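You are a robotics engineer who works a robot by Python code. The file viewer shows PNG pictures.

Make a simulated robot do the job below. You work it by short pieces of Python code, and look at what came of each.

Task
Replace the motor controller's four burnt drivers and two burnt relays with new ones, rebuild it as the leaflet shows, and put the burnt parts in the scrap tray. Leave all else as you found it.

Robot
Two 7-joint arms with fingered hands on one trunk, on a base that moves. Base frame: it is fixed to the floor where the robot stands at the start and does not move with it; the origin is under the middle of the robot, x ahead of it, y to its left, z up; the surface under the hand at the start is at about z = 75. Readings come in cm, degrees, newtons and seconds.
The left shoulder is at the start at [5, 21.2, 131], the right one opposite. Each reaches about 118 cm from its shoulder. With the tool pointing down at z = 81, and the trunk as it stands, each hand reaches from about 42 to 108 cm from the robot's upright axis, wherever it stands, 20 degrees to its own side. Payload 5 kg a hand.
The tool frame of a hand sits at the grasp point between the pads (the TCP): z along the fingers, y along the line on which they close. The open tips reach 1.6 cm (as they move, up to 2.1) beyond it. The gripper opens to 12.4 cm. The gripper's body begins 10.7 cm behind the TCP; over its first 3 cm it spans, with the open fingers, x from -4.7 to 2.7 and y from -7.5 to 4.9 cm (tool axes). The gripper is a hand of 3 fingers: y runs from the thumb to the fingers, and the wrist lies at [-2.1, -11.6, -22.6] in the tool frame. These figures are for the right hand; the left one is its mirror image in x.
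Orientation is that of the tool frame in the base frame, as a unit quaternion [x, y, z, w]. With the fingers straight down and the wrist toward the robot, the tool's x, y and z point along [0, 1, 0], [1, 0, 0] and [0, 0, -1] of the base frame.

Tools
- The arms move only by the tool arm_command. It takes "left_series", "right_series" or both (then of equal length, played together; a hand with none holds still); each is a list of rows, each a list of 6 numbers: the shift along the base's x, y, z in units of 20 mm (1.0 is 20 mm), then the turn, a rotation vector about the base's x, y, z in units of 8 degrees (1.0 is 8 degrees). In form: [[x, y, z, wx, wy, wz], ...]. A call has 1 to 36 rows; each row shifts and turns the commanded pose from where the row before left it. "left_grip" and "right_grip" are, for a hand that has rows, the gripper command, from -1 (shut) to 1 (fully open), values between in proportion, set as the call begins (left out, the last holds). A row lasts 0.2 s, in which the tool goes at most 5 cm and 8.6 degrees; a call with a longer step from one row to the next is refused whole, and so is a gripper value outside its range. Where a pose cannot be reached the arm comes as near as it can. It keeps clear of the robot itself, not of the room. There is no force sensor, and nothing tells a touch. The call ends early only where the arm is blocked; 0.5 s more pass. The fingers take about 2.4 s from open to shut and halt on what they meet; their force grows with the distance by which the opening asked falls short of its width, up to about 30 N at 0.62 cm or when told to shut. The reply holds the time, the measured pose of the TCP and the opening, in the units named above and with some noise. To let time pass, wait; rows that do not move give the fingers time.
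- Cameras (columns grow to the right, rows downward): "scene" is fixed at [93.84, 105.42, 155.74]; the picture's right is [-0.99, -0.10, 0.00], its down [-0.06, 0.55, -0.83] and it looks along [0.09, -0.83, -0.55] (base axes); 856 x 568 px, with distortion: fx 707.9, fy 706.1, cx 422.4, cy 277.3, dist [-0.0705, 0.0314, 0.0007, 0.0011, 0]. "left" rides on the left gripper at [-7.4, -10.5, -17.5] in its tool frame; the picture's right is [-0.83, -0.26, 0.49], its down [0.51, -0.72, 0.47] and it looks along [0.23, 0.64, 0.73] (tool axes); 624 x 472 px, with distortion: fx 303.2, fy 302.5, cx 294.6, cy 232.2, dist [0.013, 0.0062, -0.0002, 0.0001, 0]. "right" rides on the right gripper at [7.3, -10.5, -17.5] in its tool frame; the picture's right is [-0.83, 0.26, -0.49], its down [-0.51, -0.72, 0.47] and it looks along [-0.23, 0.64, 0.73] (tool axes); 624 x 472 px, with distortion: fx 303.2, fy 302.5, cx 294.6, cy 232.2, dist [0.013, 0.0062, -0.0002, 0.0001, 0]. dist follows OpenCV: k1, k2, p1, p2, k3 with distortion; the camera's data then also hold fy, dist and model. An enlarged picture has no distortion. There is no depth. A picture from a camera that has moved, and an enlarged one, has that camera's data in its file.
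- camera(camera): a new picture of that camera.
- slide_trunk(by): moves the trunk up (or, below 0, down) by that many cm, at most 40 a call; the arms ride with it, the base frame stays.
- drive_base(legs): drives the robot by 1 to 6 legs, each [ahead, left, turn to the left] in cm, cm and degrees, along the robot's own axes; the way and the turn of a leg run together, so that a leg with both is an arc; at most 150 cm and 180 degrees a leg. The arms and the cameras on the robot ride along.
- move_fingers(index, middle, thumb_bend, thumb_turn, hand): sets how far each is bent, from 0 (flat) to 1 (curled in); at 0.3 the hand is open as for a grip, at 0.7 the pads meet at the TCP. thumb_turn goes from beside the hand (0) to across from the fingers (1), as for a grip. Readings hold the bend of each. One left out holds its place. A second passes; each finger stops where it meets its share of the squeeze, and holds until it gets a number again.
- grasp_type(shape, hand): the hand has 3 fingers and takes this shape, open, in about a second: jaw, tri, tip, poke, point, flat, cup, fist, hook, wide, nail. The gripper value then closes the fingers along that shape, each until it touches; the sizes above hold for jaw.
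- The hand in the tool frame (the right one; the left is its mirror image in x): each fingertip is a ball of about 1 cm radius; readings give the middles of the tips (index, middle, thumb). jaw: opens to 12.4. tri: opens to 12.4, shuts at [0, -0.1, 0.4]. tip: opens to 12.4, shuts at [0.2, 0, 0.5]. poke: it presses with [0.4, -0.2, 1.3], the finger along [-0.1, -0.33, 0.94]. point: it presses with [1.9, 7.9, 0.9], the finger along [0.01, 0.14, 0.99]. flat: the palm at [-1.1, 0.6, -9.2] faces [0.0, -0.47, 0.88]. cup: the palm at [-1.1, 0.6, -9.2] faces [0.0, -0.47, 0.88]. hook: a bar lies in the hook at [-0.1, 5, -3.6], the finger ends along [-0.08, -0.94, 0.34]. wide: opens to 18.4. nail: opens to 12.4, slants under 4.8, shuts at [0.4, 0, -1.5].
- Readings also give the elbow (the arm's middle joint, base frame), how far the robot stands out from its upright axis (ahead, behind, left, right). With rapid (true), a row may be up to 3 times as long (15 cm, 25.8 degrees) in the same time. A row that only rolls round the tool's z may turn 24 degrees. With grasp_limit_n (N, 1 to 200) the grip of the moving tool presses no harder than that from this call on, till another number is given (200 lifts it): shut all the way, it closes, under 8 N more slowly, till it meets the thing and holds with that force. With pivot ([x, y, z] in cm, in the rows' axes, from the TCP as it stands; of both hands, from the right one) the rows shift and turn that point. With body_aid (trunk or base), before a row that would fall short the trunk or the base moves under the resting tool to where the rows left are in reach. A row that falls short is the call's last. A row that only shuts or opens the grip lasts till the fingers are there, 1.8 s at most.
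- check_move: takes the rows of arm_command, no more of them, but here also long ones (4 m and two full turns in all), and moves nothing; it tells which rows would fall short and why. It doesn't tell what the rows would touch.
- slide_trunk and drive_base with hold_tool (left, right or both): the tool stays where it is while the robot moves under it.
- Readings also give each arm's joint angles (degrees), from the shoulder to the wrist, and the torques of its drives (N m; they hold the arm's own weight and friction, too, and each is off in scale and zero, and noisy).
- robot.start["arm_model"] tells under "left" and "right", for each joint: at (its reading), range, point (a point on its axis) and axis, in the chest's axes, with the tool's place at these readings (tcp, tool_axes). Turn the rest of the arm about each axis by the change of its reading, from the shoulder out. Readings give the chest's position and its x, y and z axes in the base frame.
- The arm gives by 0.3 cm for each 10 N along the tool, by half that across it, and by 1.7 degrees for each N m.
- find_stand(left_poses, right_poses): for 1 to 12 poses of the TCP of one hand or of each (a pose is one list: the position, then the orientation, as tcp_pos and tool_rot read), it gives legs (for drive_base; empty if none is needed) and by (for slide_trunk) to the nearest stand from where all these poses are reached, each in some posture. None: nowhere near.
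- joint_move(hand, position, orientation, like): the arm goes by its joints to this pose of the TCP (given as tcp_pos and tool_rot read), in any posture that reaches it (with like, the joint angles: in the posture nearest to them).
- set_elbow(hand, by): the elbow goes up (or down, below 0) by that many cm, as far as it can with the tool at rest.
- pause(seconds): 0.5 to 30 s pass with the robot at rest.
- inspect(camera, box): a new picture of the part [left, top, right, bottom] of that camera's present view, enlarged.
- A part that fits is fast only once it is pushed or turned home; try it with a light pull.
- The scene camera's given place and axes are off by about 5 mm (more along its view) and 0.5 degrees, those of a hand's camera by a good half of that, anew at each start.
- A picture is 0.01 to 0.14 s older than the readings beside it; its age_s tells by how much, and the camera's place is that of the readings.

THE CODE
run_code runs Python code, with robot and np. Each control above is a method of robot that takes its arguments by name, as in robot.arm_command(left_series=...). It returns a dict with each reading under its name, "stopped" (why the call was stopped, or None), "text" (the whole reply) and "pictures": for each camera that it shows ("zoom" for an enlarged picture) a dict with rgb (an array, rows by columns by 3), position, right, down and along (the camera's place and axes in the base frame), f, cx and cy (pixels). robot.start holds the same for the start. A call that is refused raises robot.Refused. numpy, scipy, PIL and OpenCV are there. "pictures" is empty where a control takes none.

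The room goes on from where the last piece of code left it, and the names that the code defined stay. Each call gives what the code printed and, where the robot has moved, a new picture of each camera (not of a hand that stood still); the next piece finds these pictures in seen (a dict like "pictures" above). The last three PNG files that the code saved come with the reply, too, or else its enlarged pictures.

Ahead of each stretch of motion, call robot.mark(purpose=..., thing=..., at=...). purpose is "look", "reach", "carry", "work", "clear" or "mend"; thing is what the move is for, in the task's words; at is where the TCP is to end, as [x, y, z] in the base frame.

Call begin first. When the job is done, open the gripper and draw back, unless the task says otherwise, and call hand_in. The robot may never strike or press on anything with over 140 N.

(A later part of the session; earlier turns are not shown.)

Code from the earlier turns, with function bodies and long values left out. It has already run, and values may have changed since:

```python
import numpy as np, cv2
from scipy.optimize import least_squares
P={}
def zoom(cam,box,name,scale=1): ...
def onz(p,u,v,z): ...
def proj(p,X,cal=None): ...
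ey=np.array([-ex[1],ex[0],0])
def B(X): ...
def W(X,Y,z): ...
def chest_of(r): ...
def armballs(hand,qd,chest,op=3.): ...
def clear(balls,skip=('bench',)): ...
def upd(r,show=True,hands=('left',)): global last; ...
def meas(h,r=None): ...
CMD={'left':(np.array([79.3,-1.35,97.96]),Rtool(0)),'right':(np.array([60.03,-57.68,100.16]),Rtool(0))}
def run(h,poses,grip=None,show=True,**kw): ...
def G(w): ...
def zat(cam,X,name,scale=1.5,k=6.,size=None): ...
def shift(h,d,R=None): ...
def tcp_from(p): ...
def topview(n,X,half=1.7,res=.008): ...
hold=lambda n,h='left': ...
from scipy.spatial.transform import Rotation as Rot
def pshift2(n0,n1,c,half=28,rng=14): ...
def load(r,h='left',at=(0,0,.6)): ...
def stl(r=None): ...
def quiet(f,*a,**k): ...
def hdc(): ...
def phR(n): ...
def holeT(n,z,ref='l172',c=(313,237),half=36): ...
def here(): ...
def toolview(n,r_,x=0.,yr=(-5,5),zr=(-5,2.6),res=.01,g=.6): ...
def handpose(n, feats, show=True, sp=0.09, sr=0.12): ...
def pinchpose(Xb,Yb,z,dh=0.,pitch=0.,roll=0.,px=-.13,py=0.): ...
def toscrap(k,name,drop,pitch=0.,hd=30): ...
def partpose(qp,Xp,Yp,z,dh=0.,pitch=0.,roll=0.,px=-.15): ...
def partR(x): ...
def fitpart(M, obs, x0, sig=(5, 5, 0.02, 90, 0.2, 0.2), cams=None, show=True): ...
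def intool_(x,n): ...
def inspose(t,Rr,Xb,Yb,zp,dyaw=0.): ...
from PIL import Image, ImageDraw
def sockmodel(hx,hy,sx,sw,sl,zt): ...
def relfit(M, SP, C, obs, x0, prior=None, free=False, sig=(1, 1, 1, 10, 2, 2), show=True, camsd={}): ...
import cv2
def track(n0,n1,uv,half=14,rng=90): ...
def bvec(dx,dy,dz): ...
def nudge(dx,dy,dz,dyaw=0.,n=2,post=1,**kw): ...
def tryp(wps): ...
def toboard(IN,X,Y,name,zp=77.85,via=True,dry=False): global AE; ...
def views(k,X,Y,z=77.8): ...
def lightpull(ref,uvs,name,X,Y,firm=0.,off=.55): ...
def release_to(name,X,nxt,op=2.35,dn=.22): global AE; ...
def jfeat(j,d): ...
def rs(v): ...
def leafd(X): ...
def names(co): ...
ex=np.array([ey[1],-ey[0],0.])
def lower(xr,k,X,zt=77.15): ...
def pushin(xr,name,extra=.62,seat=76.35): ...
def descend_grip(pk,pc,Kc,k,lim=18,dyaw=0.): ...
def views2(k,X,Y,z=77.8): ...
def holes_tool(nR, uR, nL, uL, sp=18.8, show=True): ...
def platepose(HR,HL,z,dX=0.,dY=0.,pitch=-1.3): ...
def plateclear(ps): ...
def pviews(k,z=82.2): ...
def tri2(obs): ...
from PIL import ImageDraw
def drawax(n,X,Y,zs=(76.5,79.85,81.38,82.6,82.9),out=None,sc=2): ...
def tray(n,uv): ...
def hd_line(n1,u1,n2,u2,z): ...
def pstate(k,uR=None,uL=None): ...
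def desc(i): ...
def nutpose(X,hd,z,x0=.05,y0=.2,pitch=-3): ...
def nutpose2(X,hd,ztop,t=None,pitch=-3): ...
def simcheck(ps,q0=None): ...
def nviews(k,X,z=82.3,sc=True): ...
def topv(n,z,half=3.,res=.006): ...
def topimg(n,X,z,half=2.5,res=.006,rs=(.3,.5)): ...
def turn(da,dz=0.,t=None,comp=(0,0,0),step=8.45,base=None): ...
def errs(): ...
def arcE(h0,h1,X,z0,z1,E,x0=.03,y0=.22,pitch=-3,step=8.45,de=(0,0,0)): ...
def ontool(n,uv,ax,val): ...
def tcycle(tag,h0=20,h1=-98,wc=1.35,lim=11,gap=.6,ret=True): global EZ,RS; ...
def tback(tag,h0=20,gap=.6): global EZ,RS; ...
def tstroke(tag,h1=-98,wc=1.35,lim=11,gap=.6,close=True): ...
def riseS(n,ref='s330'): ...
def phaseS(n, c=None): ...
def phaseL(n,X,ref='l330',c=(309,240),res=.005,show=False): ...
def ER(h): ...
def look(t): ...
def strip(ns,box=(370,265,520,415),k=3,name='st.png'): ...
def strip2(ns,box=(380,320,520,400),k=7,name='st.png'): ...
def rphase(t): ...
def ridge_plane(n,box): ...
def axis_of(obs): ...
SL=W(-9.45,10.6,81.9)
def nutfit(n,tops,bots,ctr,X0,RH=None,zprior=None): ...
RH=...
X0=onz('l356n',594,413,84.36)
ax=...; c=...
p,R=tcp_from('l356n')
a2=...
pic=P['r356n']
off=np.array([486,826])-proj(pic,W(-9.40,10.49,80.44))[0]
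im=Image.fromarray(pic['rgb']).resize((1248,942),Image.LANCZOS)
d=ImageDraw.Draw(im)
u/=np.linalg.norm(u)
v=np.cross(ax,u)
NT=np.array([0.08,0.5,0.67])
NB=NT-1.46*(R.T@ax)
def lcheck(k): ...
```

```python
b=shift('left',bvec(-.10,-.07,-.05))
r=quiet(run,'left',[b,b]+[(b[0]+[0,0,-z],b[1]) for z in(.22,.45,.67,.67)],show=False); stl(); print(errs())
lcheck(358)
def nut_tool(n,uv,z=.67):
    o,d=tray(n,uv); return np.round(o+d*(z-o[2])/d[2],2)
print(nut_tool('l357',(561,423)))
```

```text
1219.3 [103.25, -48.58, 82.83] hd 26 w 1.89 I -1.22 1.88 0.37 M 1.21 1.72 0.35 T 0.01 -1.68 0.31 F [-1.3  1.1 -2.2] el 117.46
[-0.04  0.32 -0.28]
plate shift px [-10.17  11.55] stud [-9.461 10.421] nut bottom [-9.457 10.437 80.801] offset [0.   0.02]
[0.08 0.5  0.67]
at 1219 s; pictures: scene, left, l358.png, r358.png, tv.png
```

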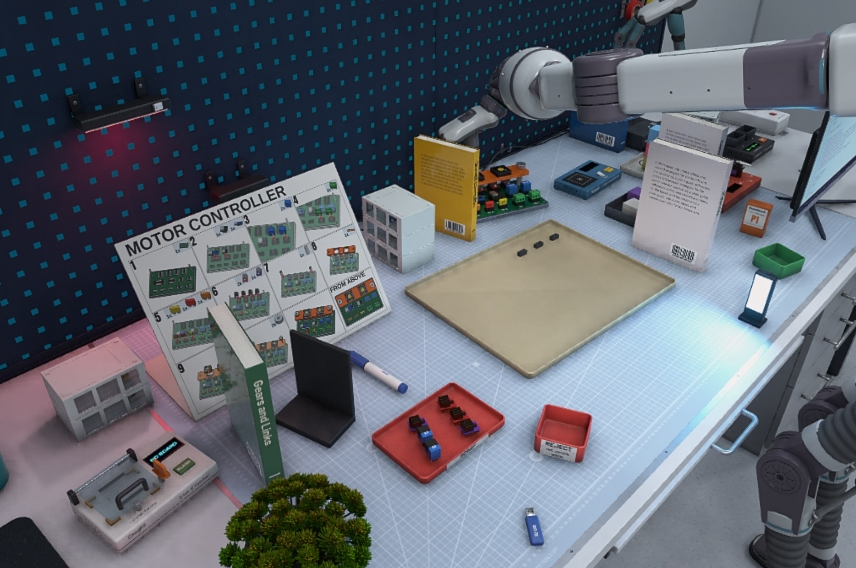

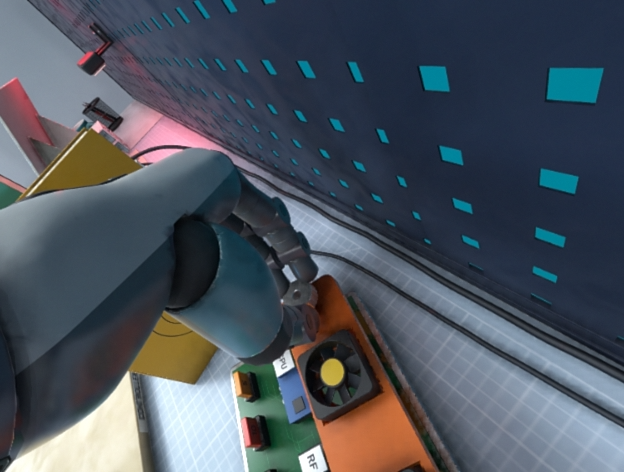

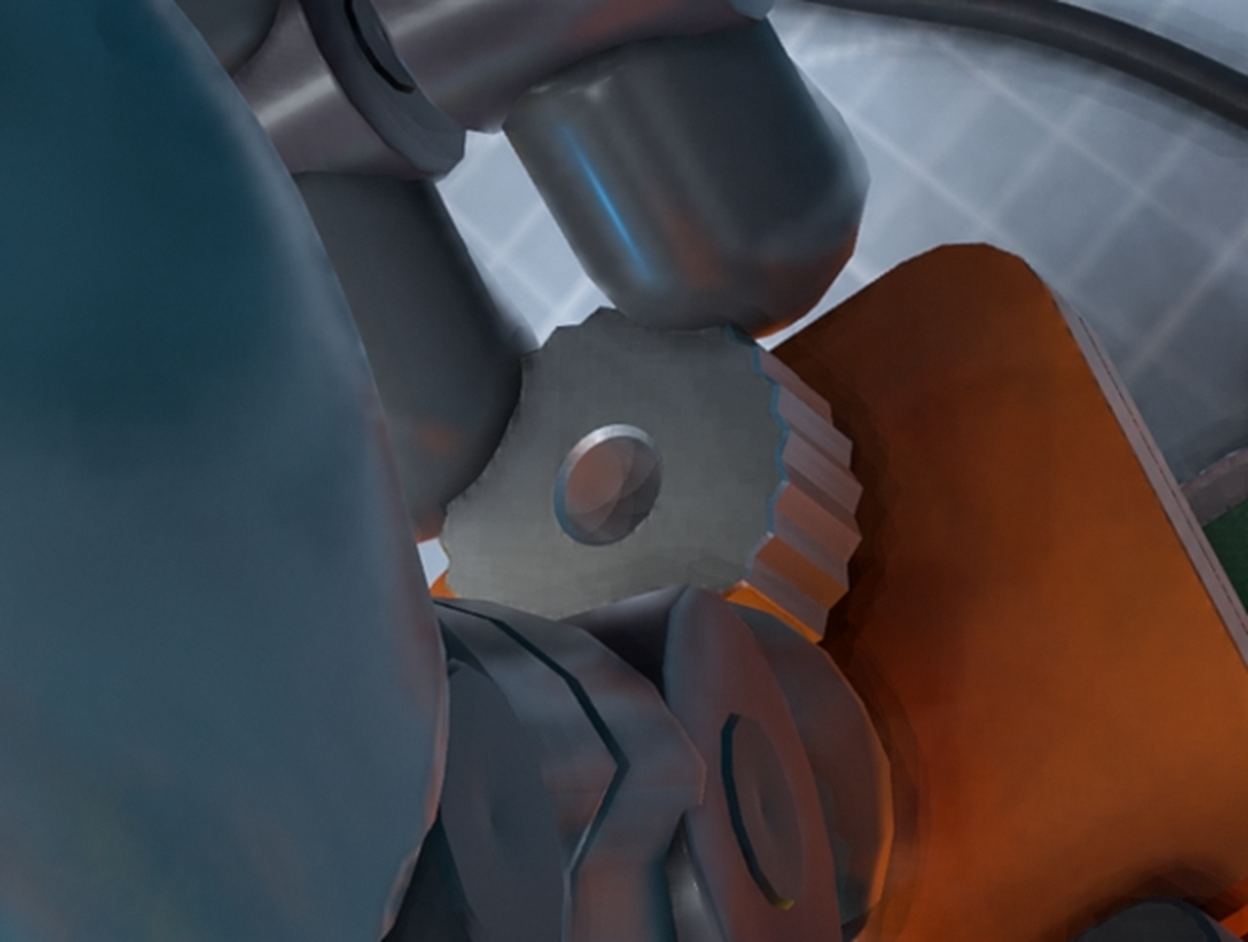

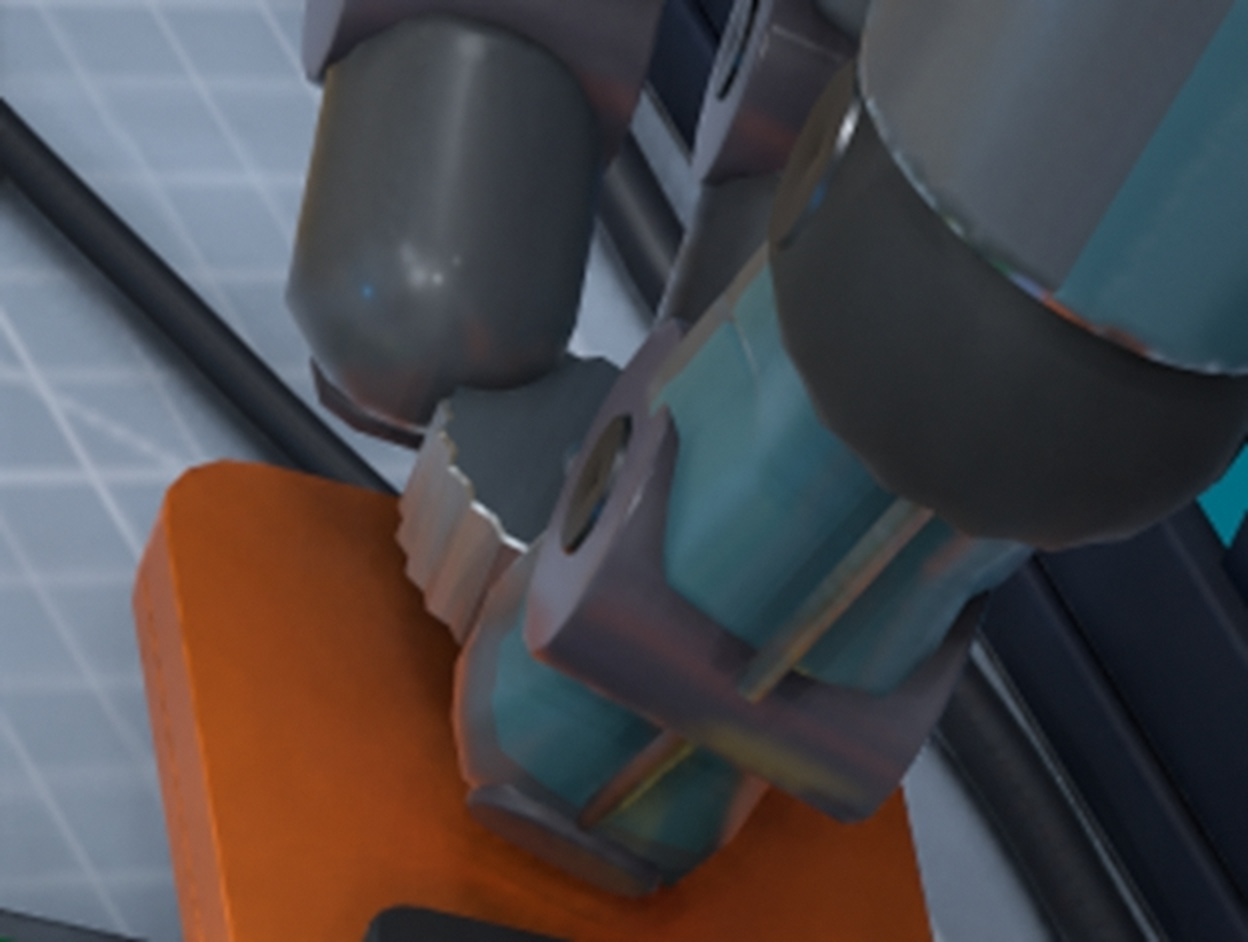

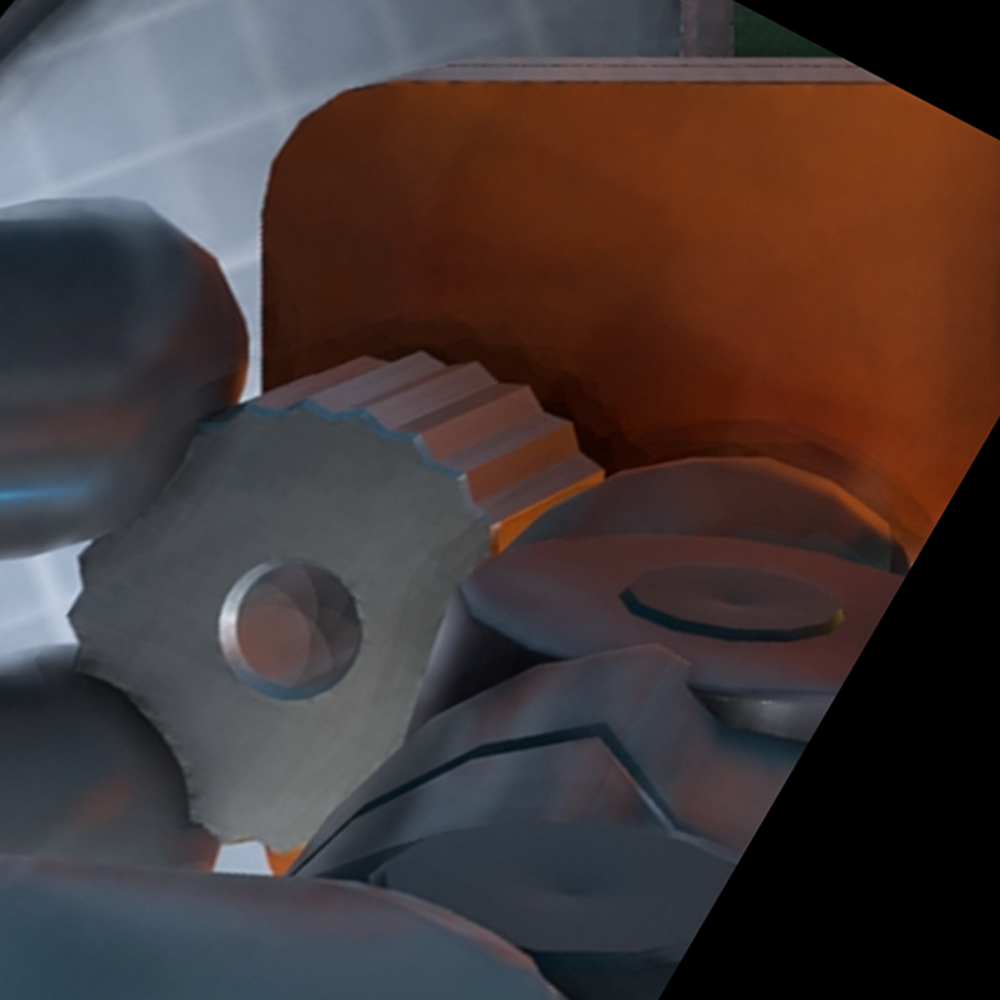

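```python
print(nut_tool('l358',(609,484)))
NT=np.array([.07,.48,.67])
robot.mark(purpose='work',thing='left thumb nut',at=list(np.round(nutpose2(SL,-70,82.2)[0],1)))
b=shift('left',[0,0,-.12]); r=quiet(run,'left',[b]+turn(-50,-.02,base=b),show=False); stl(); print(errs(),r['stopped'])
f=load(r)[0]
if np.hypot(*f[:2])<6.5 and not r['stopped']:
    r=quiet(run,'left',turn(-46,-.01,comp=-.008*(CMD['left'][1]@np.append(f[:2],0))),show=False); stl(); print(errs(),r['stopped'])
zat('left',W(-9.45,10.5,82.2),'l359',1.,6); zat('right',W(-9.7,10.5,82.),'r359',1.5,16)
```

```text
[0.1  0.46 0.67]
1221.2 [103.35, -48.24, 82.84] hd -24 w 1.92 I -1.22 1.88 0.37 M 1.21 1.72 0.35 T 0.01 -1.6 0.31 F [-0.2 -1.8  0.1] el 118.98
[ 0.13  0.23 -0.13] None
1222.9 [103.43, -47.9, 82.92] hd -70 w 1.66 I -1.31 1.94 0.52 M 1.31 1.75 0.5 T -0.18 -1.61 0.29 F [ 0.9 -1.   1.7] el 119.33
[-0.06  0.26 -0.04] None
at 1223 s; pictures: scene, left, l359.png, r359.png
```

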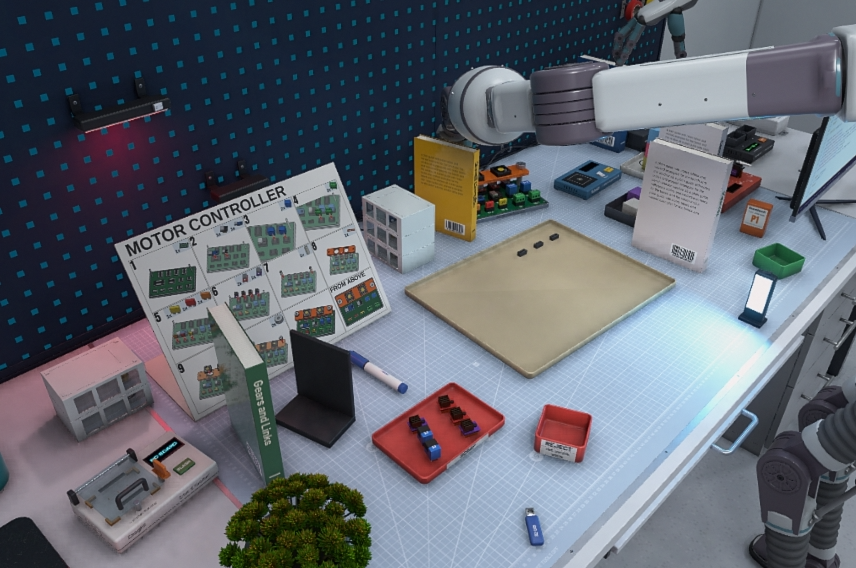

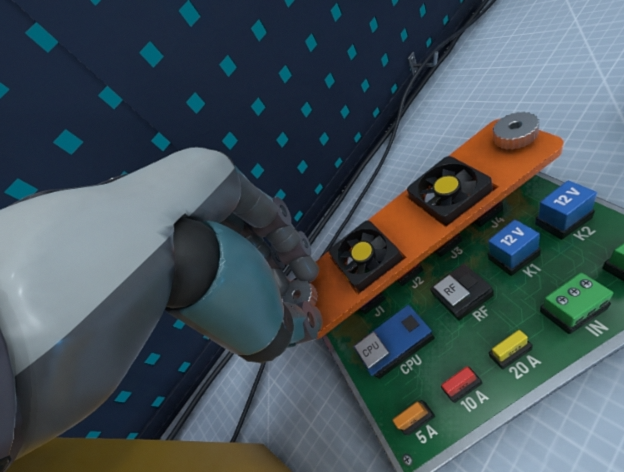

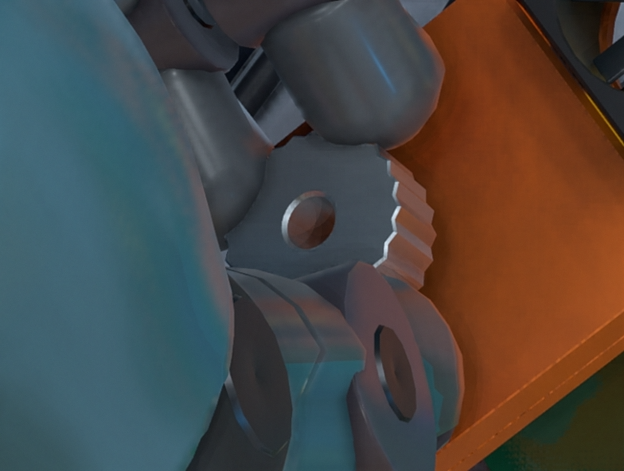

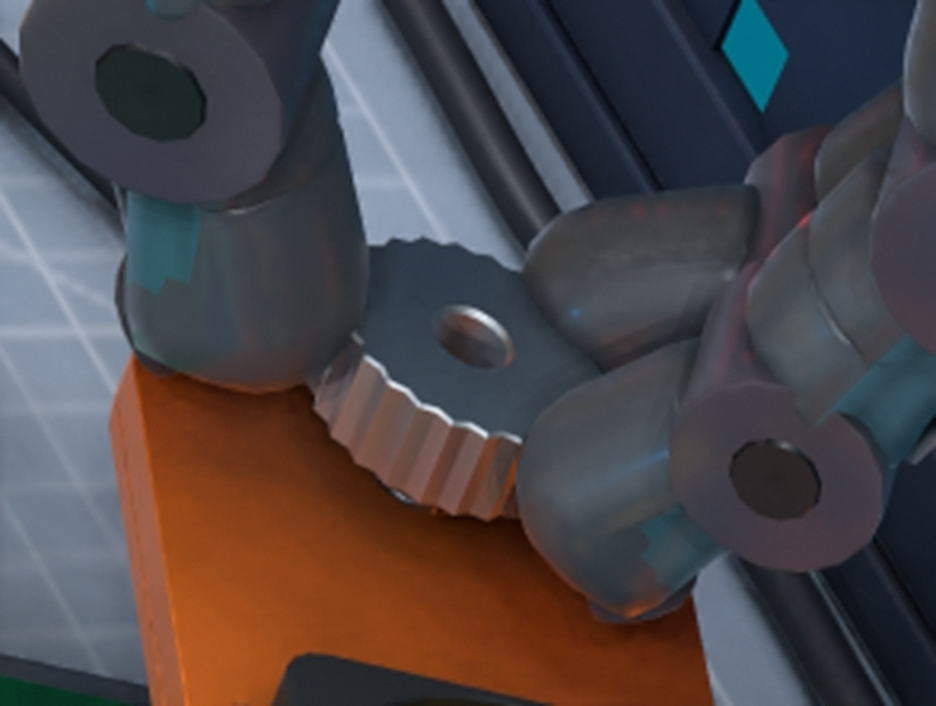

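```python
piv=CMD['left'][0]+CMD['left'][1]@NT; XLn=np.array([103.73,-48.34,81.9]); E0=XLn-piv; print(E0); EZ=-.17
def EL(h): return np.array([E0[0],E0[1]+np.interp(h,[-70,26],[0,.02]),EZ])
RL_=0.
def riseLL(n,ref='r359'):
    zat('right',W(-9.7,10.5,82.),n,1.5,16)
    e=pshift2(ref,n,(317,224),30,36); f=pshift2(ref,n,(205,430),20,20); g_=pshift2(ref,n,(90,290),26,20)
    k=(proj(P[ref],XLn+[0,0,1])[0]-proj(P[ref],XLn)[0])/1.5; d=e-(f+g_)/2
    return round(float(d@k/(k@k)),3),round(float((d[0]*k[1]-d[1]*k[0])/(k@k)),3),np.round(f-g_,1)
def lback(tag,h0=26,gap=.6):
    global EZ
    zb=max(82.28+RL_+gap,82.58)
    r=quiet(run,'left',hold(1)+arcE(hdc(),h0,XLn,zb+.05,zb,EL,x0=.02,y0=.2,de=(0.0,.04,0)),grip=G(2.8),show=False)
    Xr=np.array([XLn[0],XLn[1],82.28+RL_]); zat('left',Xr,'l'+tag,1.,6); p_,R_=tcp_from('l'+tag)
    EZ=.4*EZ+.6*(.5*errs()[2]+.5*(p_[2]-.04-CMD['left'][0][2]))
    s=''
    if LREF:
        h_,sc_=holeT('l'+tag,Xr[2],ref=LREF[0],c=LREF[1]); s=('nut in tool',np.round(R_.T@(h_-p_),2),'match %.2f'%sc_)
    print('   t',r['t'],*s,'err',errs(),'EZ %.2f'%EZ,'F',np.round(load(r)[0],1),r['stopped'])
    return not r['stopped']
def lstroke(tag,h1=-70,wc=1.35,lim=11,gap=.6,press=0.):
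    global RL_
    z=max(82.28+RL_+gap,82.57); h0=hdc()
    robot.mark(purpose='work',thing='left thumb nut',at=list(np.round(nutpose(XLn,h1,z)[0],1)))
    p1=(np.append(CMD['left'][0][:2],z-EZ),CMD['left'][1])
    ps=arcE(h0,h1,XLn,z-press,z-press-.03,EL,x0=.02,y0=.2)
    r=quiet(run,'left',[p1,p1]+ps,grip=G(wc),grasp_limit_n=lim,show=False); f,tz=load(r); v,side,q_=riseLL('r'+tag); dv=v-RL_; RL_=v
    print(tag,'stroke: w',r['left_grip_width'],'F',np.round(f,1),'tz %.2f'%tz,'err',errs(),r['stopped'],'el',r['left_elbow'][2],'| dz',v,'step %.3f'%dv,'side',side,q_)
    return not(r['stopped'] or np.hypot(*f[:2])>6.5), dv
LREF=None
robot.mark(purpose='work',thing='left thumb nut',at=list(np.round(nutpose(XLn,26,82.9)[0],1)))
lback('360'); zat('right',W(-9.7,10.5,82.),'r360b',1.5,16)
```

```text
[-0.002  0.278 -0.412]
   t 1226.8 err [-0.06  0.29 -0.2 ] EZ -0.15 F [ 0.4  0.8 -1.1] None
at 1227 s; pictures: scene, left, l360.png, r360b.png
```

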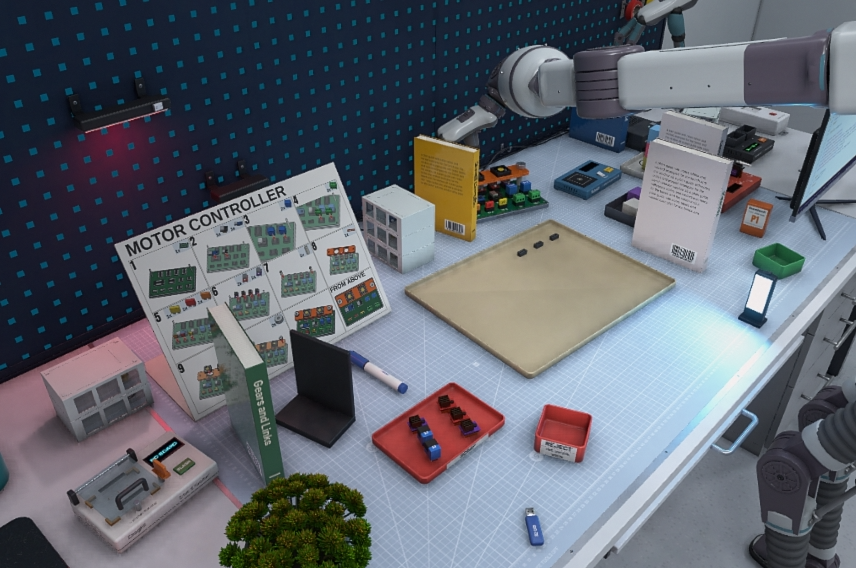

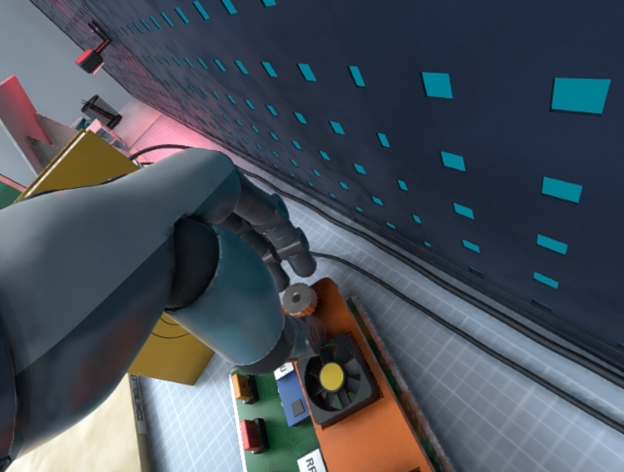

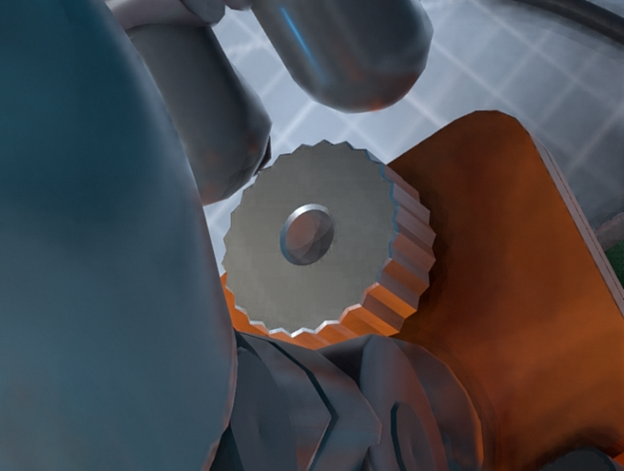

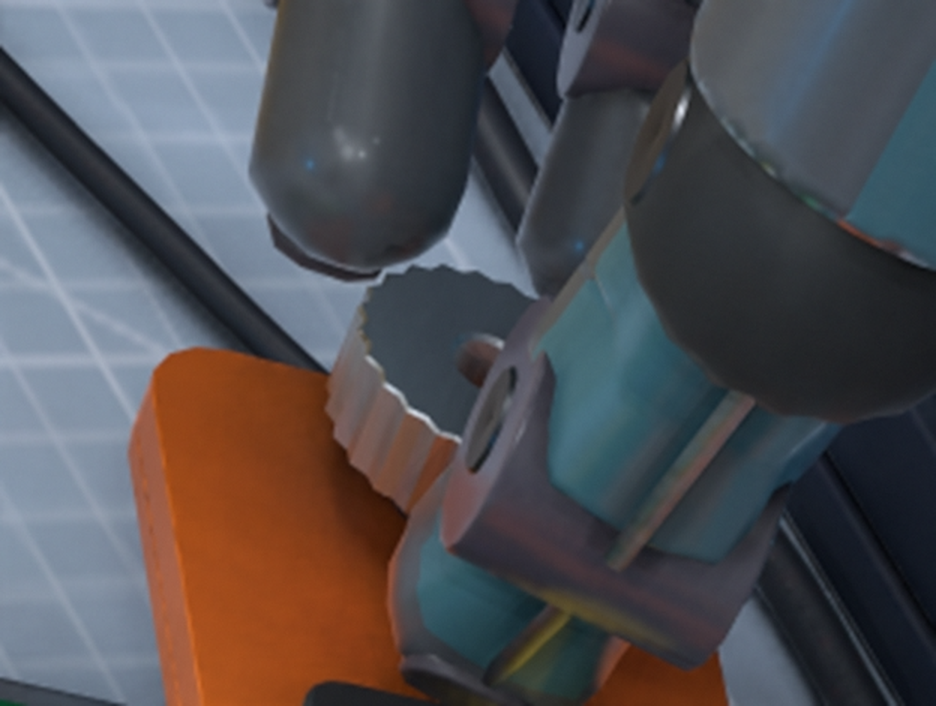

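```python
LREF=('l360',(307,235)); p_,R_=tcp_from('l360'); print(R_.T@(onz('l360',307,235,82.28)-p_))
pb=dict(robot.camera(camera='right')['pictures']['right'],cam='right'); u,v=proj(pb,W(-9.7,10.5,81.6))[0]; RBOX=[int(u-22),int(v-16),int(u+22),int(v+17)]; print(RBOX)
def findpt(ref,n,c,half):
    A=cv2.cvtColor(P[ref]['rgb'],cv2.COLOR_RGB2GRAY).astype(np.float32)[c[1]-half:c[1]+half,c[0]-half:c[0]+half]; Bm=cv2.cvtColor(P[n]['rgb'],cv2.COLOR_RGB2GRAY).astype(np.float32)
    y0,x0=max(c[1]-half-70,0),max(c[0]-half-70,0); m=cv2.matchTemplate(Bm[y0:c[1]+half+70,x0:c[0]+half+70],A,cv2.TM_CCOEFF_NORMED)
    y,x=np.unravel_index(m[1:-1,1:-1].argmax(),(m.shape[0]-2,m.shape[1]-2)); y+=1;x+=1
    dx=.5*(m[y,x-1]-m[y,x+1])/(m[y,x-1]-2*m[y,x]+m[y,x+1]); dy=.5*(m[y-1,x]-m[y+1,x])/(m[y-1,x]-2*m[y,x]+m[y+1,x])
    return np.array([x+dx+x0+half-c[0],y+dy+y0+half-c[1]])
pr=P['r359']; print(pr['f'],pr['cx'],pr['cy'],pb['f'],pb['cx'],pb['cy'],pr['rgb'].shape)
s_=pr['f']/pb['f']; l0=round(pb['cx']+.5-(pr['cx']+.5)/s_); t0=round(pb['cy']+.5-(pr['cy']+.5)/s_); RBOX=[l0,t0,l0+round(624/s_),t0+round(pr['rgb'].shape[0]/s_)]; print(RBOX)
z=zoom('right',RBOX,'rt',1.5); print(z['f'],z['cx'],z['cy'],z['rgb'].shape)
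```

```text
[0.257 0.295 0.765]
[200, 97, 244, 130]
4654.6 1400.1 2048.3 303.2 294.6 232.2 (471, 624, 3)
[204, 99, 245, 130]
4617.1 1376.2 2026.1 (471, 624, 3)
at 1227 s; pictures: rt.png
```

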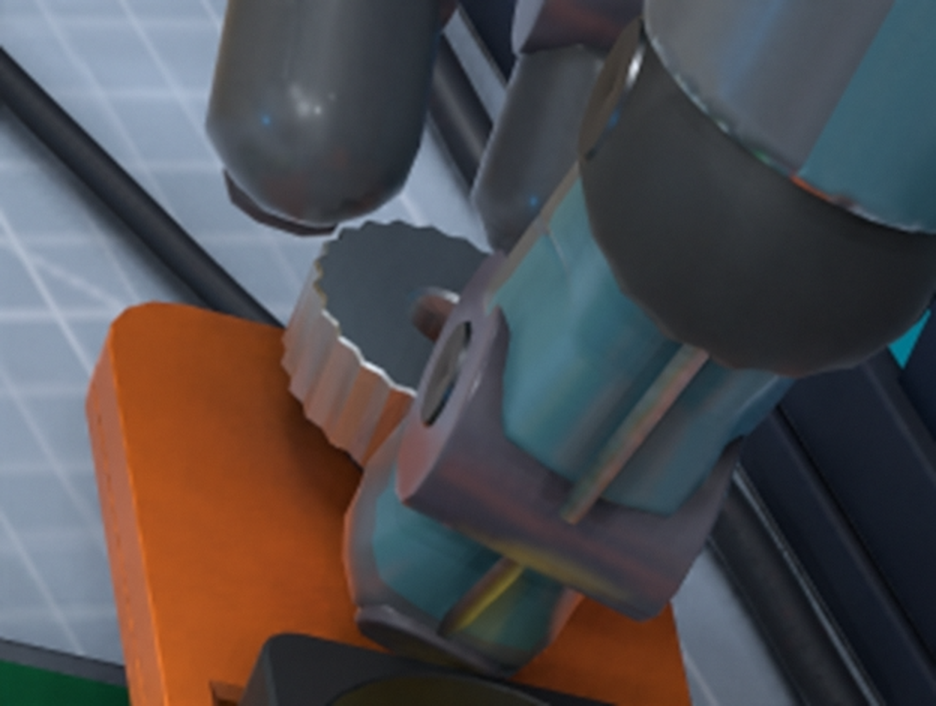

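```python
RBOX=[202,99,243,130]; RREF=None
def riseLL(n):
    global RREF
    zoom('right',RBOX,n,1.5)
    if RREF is None:
        c=(np.array([317,224])+findpt('r359',n,(317,224),30)).round().astype(int); c2=(np.array([205,436])+findpt('r359',n,(205,436),20)).round().astype(int)
        k=(proj(P[n],XLn+[0,0,1])[0]-proj(P[n],XLn)[0])/1.5; v0=float(((c-c2)*4654.6/P[n]['f']-np.array([112,-212]))@k/(k@k)); RREF=(n,tuple(c),tuple(c2),k,v0); print('ref',RREF)
    ref,c,c2,k,v0=RREF; e=findpt(ref,n,c,30); f=findpt(ref,n,c2,24); d=e-f
    return round(v0+float(d@k/(k@k)),3),round(float((d[0]*k[1]-d[1]*k[0])/(k@k)),3),np.round(f,1)
def lback(tag,h0=26,gap=.6):
    global EZ
    zb=max(82.28+RL_+gap,82.6)
    r=quiet(run,'left',hold(1)+arcE(hdc(),h0,XLn,zb+.05,zb,lambda h:EL(h)+np.interp(h,[-70,26],[0,1])*DEB,x0=.02,y0=.2),grip=G(2.8),show=False)
    Xr=np.array([XLn[0],XLn[1],82.28+RL_]); zat('left',Xr,'l'+tag,1.,6); p_,R_=tcp_from('l'+tag)
    EZ=.4*EZ+.6*(.5*errs()[2]+.5*(p_[2]-.04-CMD['left'][0][2]))
    h_,sc_=holeT('l'+tag,Xr[2],ref=LREF[0],c=LREF[1])
    print('   t',r['t'],'nut in tool',np.round(R_.T@(h_-p_),2),'match %.2f'%sc_,'err',errs(),'EZ %.2f'%EZ,'F',np.round(load(r)[0],1),r['stopped'])
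    return not r['stopped']
DEB=np.array([.02,-.05,0])
def lstroke(tag,h1=-70,wc=1.35,lim=11,gap=.6,press=0.,pre=(0,0,0)):
    global RL_
    z=max(82.28+RL_+gap,82.58); h0=hdc()
    robot.mark(purpose='work',thing='left thumb nut',at=list(np.round(nutpose(XLn,h1,z)[0],1)))
    p1=(np.append(CMD['left'][0][:2],z-EZ)+np.array(pre),CMD['left'][1])
    ps=arcE(h0,h1,XLn,z-press,z-press-.03,EL,x0=.02,y0=.2)
    r=quiet(run,'left',[p1,p1]+ps,grip=G(wc),grasp_limit_n=lim,show=False); f,tz=load(r); v,side,q_=riseLL('r'+tag); dv=v-RL_; RL_=v
    print(tag,'stroke: w',r['left_grip_width'],'F',np.round(f,1),'tz %.2f'%tz,'err',errs(),r['stopped'],'el',r['left_elbow'][2],'| dz',v,'step %.3f'%dv,'side',side,q_)
    return not(r['stopped'] or np.hypot(*f[:2])>6.5), dv
ok,dv=lstroke('361',press=.1,pre=(-.03,.08,0))
for t in ('362','363'):
    if not(ok and lback(t)): break
    ok,dv=lstroke(t,press=.1)
```

```text
ref ('r361', (np.int64(330), np.int64(220)), (np.int64(219), np.int64(429)), array([ 23.466, -55.243]), -0.020615186959758523)
361 stroke: w 1.77 F [ 1.1 -0.   0.6] tz 0.14 err [-0.03  0.33 -0.03] None el 120.16 | dz -0.021 step -0.021 side -0.0 [-0.  0.]
   t 1234.6 nut in tool [0.12 0.33 0.75] match 0.97 err [-0.1   0.24 -0.11] EZ -0.11 F [ 0.4  1.  -1. ] None
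362 stroke: w 1.75 F [0.9 0.2 1.8] tz 0.01 err [-0.17  0.08 -0.01] None el 120.97 | dz -0.05 step -0.029 side 0.005 [ 1.5 -0.3]
   t 1242.7 nut in tool [0.09 0.11 0.84] match 0.96 err [0.06 0.29 0.09] EZ 0.01 F [ 0.3  0.8 -1.5] None
363 stroke: w 1.8 F [4.1 0.6 0.3] tz -0.00 err [-0.1   0.16  0.1 ] None el 121.65 | dz -0.074 step -0.024 side 0.013 [ 0.5 -2.3]
at 1247 s; pictures: scene, left, r362.png, l363.png, r363.png
```

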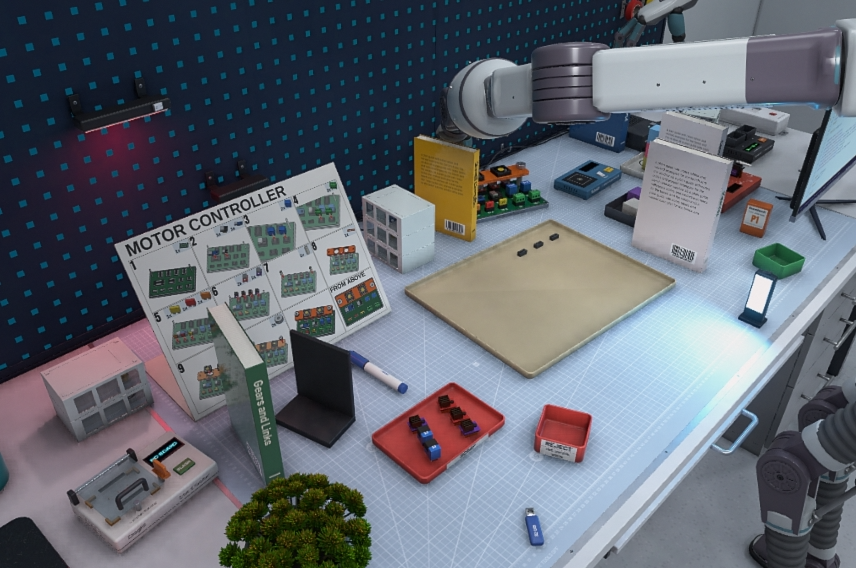

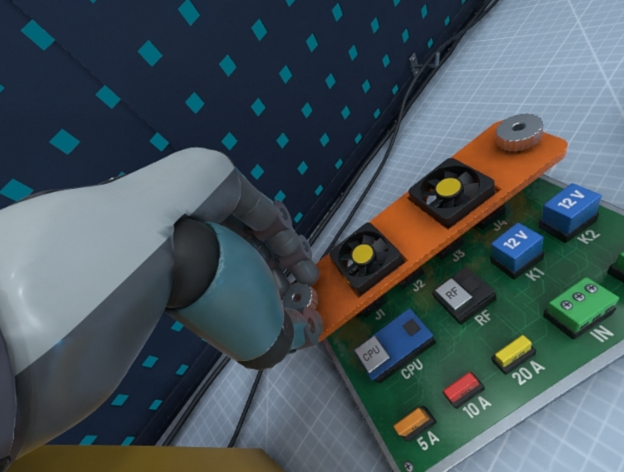

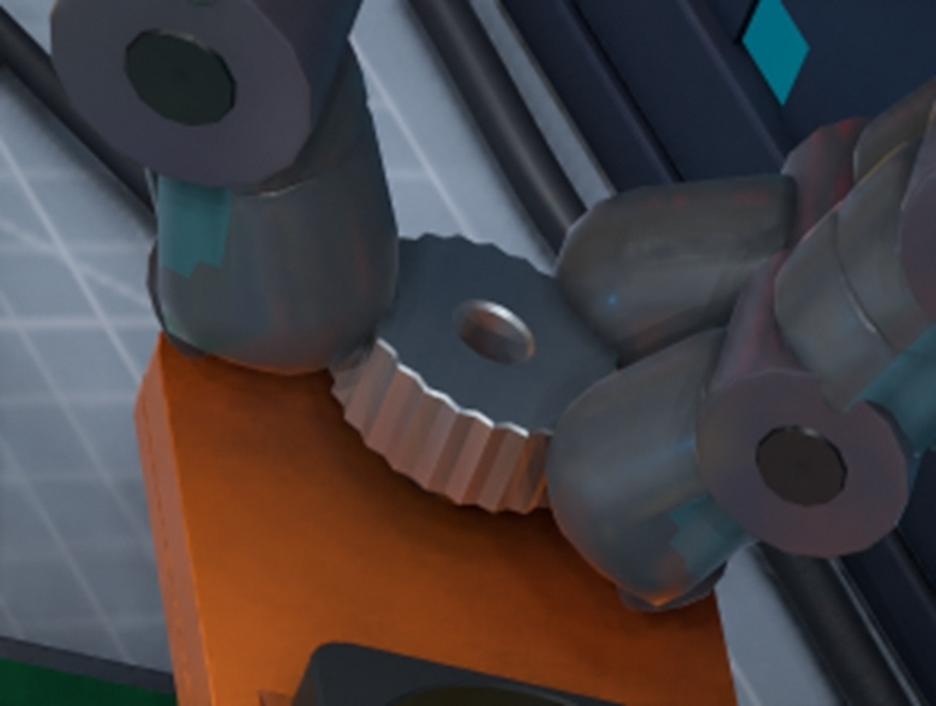

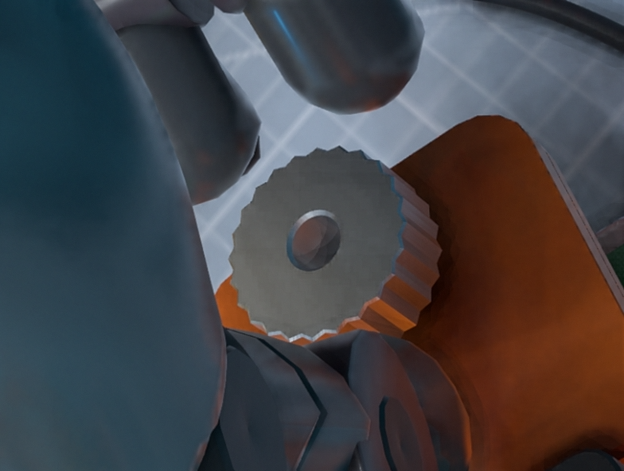

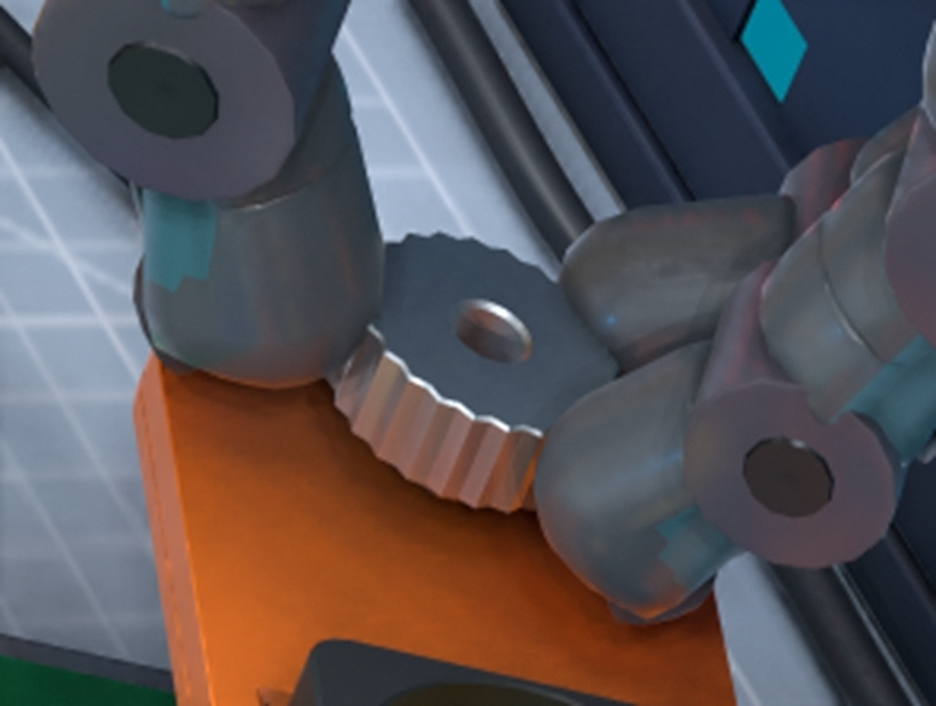

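```python
EEND=np.zeros(3)
def EL(h): return np.array([E0[0],E0[1]+np.interp(h,[-70,26],[0,.02]),EZ])+np.interp(h,[-70,26],[1,0])*EEND
def trim():
    global EEND
    f=load(last)[0]; d=meas('left')[1]@np.append(f[:2],0); d[2]=0; EEND=np.clip(EEND+.008*d,-.15,.15)
    cl=clear(armballs('left',np.array(last['left_joint angles']),chest_of(last),3.))[0]; print('      clear',cl,'EEND',np.round(EEND,2)); return cl[0]>.5
trim()
for i in range(364,370):
    t=str(i)
    if not lback(t): break
    ok,dv=lstroke(t)
    if not(trim() and ok and dv<-.012): break
```

```text
clear (np.float64(1.0), 'ybook1') EEND [0.03 0.01 0.  ]
   t 1250.6 nut in tool [ 0.19 -0.07  0.68] match 0.97 err [0.19 0.14 0.15] EZ 0.07 F [ 0.4  0.6 -0.7] None
364 stroke: w 1.79 F [ 4.9  2.5 -1.1] tz 0.04 err [0.05 0.11 0.16] None el 122.45 | dz -0.095 step -0.021 side -0.004 [3.1 0.9]
      clear (np.float64(1.0), 'ybook1') EEND [0.08 0.   0.  ]
   t 1259.0 nut in tool [0.19 0.14 0.76] match 0.98 err [0.06 0.11 0.19] EZ 0.14 F [ 0.2  0.7 -0.7] None
365 stroke: w 1.79 F [ 2.4  4.  -0.8] tz -0.00 err [-0.02  0.09  0.15] None el 122.26 | dz -0.119 step -0.024 side 0.007 [0.6 5.8]
      clear (np.float64(1.1), 'ybook1') EEND [ 0.1  -0.02  0.  ]
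   t 1266.7 nut in tool [0.19 0.11 0.7 ] match 0.97 err [0.12 0.16 0.37] EZ 0.22 F [ 0.7  0.4 -2. ] None
366 stroke: w 1.72 F [ 1.6  2.3 -2.3] tz -0.04 err [-0.06  0.03  0.18] None el 122.51 | dz -0.148 step -0.029 side 0.007 [2.  4.3]
      clear (np.float64(1.0), 'ybook1') EEND [ 0.12 -0.03  0.  ]
   t 1274.4 nut in tool [0.21 0.12 0.81] match 0.94 err [0.02 0.25 0.33] EZ 0.30 F [ 0.5 -0.2 -1.7] None
367 stroke: w 1.73 F [2.  2.8 3.8] tz -0.07 err [0.04 0.1  0.5 ] None el 122.85 | dz -0.177 step -0.029 side 0.0 [1.3 2.5]
      clear (np.float64(1.3), 'ybook1') EEND [ 0.15 -0.05  0.  ]
   t 1282.6 nut in tool [0.27 0.15 0.75] match 0.95 err [0.13 0.09 0.28] EZ 0.33 F [ 0.6  0.1 -1.2] None
368 stroke: w 1.77 F [3.4 1.3 0.3] tz -0.05 err [-0.02  0.12  0.49] None el 122.54 | dz -0.192 step -0.015 side 0.006 [0.6 2.6]
      clear (np.float64(1.1), 'ybook1') EEND [ 0.15 -0.05  0.  ]
   t 1290.4 nut in tool [0.12 0.11 0.82] match 0.95 err [0.06 0.19 0.45] EZ 0.42 F [ 0.5  0.2 -1.5] None
369 stroke: w 2.02 F [1.  1.2 4.7] tz 0.17 err [0.12 0.11 0.82] None el 123.06 | dz -0.224 step -0.032 side 0.0 [2.4 8.9]
      clear (np.float64(1.2), 'ybook1') EEND [ 0.15 -0.06  0.  ]
at 1294 s; pictures: scene, left, r368.png, l369.png, r369.png
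```

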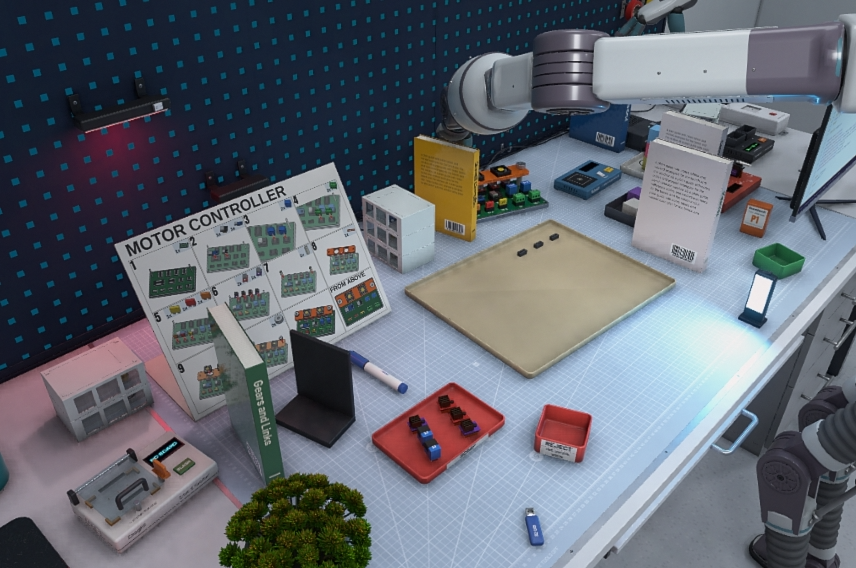

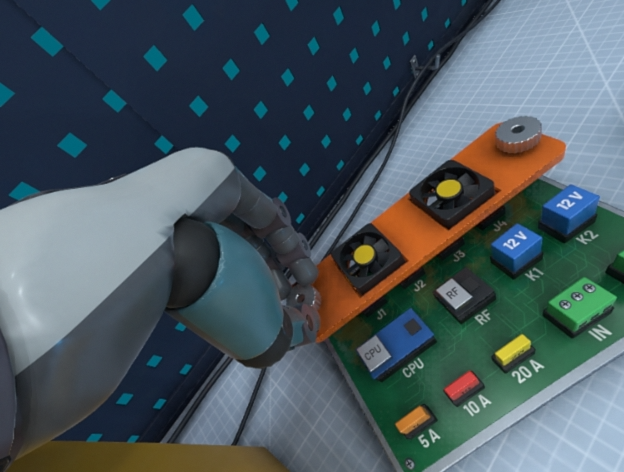

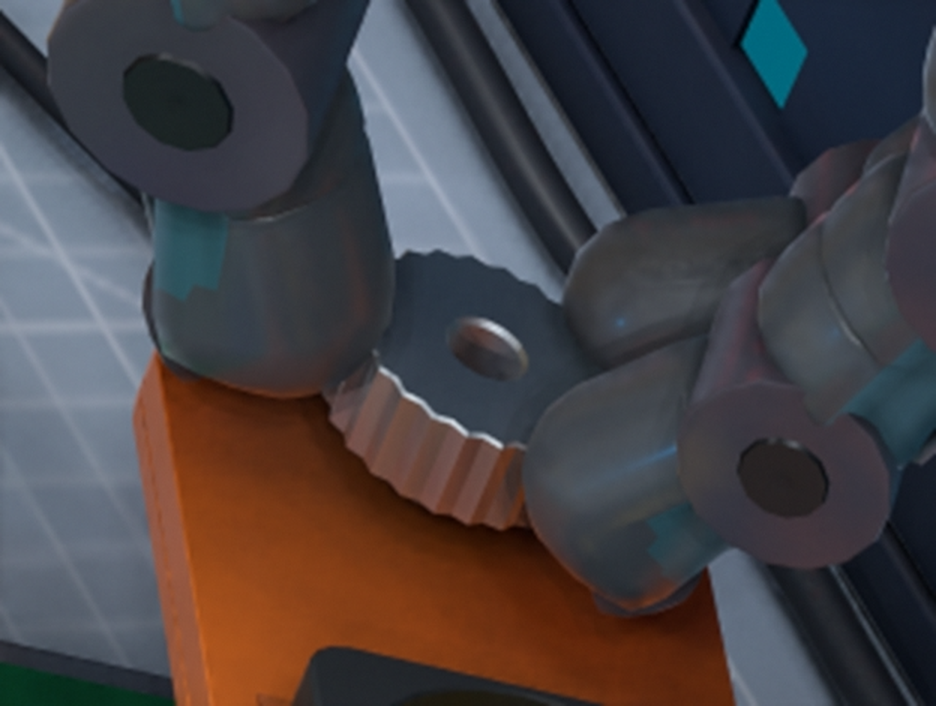

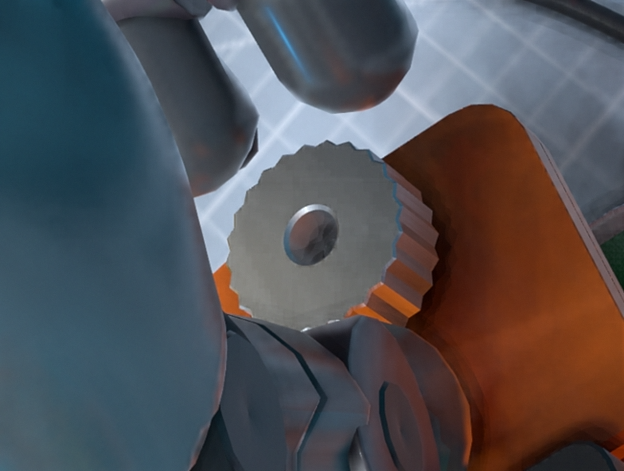

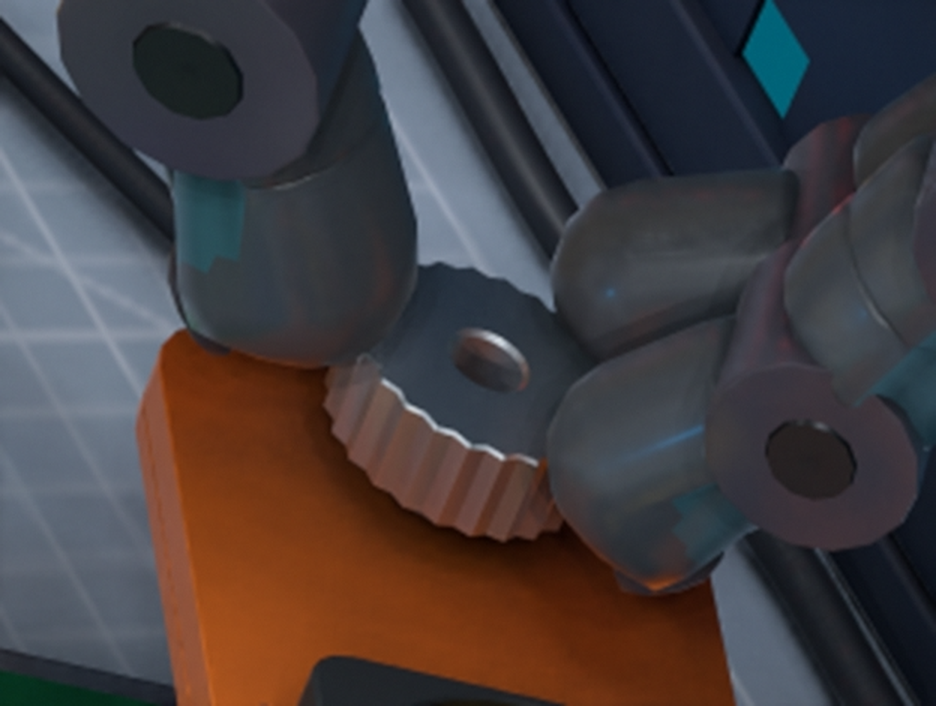

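```python
E0[:2]+=[.14,-.05]; EEND=np.array([.03,-.02,.12]); EZ=.5
for i in range(370,374):
    t=str(i)
    if not lback(t,gap=.56): break
    EZ+=.04
    ok,dv=lstroke(t,gap=.54)
    f=load(last)[0]; ok2=trim(); EEND[2]=.1
    if not(ok2 and ok and dv<-.010): break
```

```text
t 1298.4 nut in tool [0.03 0.1  0.6 ] match 0.95 err [0.09 0.2  0.68] EZ 0.55 F [ 0.5  0.3 -0.9] None
370 stroke: w 1.73 F [0.4 1.3 1.8] tz -0.09 err [0.01 0.19 0.67] None el 123.0 | dz -0.243 step -0.019 side 0.024 [1.8 4.1]
      clear (np.float64(1.0), 'ybook1') EEND [ 0.04 -0.03  0.12]
   t 1305.6 nut in tool [0.06 0.28 0.66] match 0.92 err [0.04 0.25 0.6 ] EZ 0.61 F [ 0.4  0.4 -1.1] None
371 stroke: w 1.55 F [1.2 5.  5.2] tz 0.45 err [0.07 0.08 0.81] None el 123.47 | dz -0.275 step -0.032 side 0.026 [5.9 1.9]
      clear (np.float64(1.0), 'ybook1') EEND [ 0.06 -0.06  0.1 ]
   t 1313.5 nut in tool [0.02 0.13 0.45] match 0.92 err [0.15 0.26 0.75] EZ 0.62 F [ 0.4  0.1 -1.5] None
372 stroke: w 1.87 F [-0.3 -2.   1.6] tz -0.10 err [0.05 0.2  0.74] None el 122.98 | dz -0.289 step -0.014 side 0.027 [0.1 0.6]
      clear (np.float64(1.0), 'ybook1') EEND [ 0.05 -0.05  0.1 ]
   t 1321.5 nut in tool [0.02 0.16 0.58] match 0.92 err [0.06 0.16 0.57] EZ 0.61 F [0.6 0.1 0.1] None
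373 stroke: w 1.58 F [-1.7  0.9  4.8] tz -0.16 err [0.11 0.2  0.79] None el 122.81 | dz -0.338 step -0.049 side 0.068 [6.9 5.2]
      clear (np.float64(0.8), 'ybook1') EEND [ 0.04 -0.06  0.1 ]
at 1325 s; pictures: scene, left, r372.png, l373.png, r373.png
```

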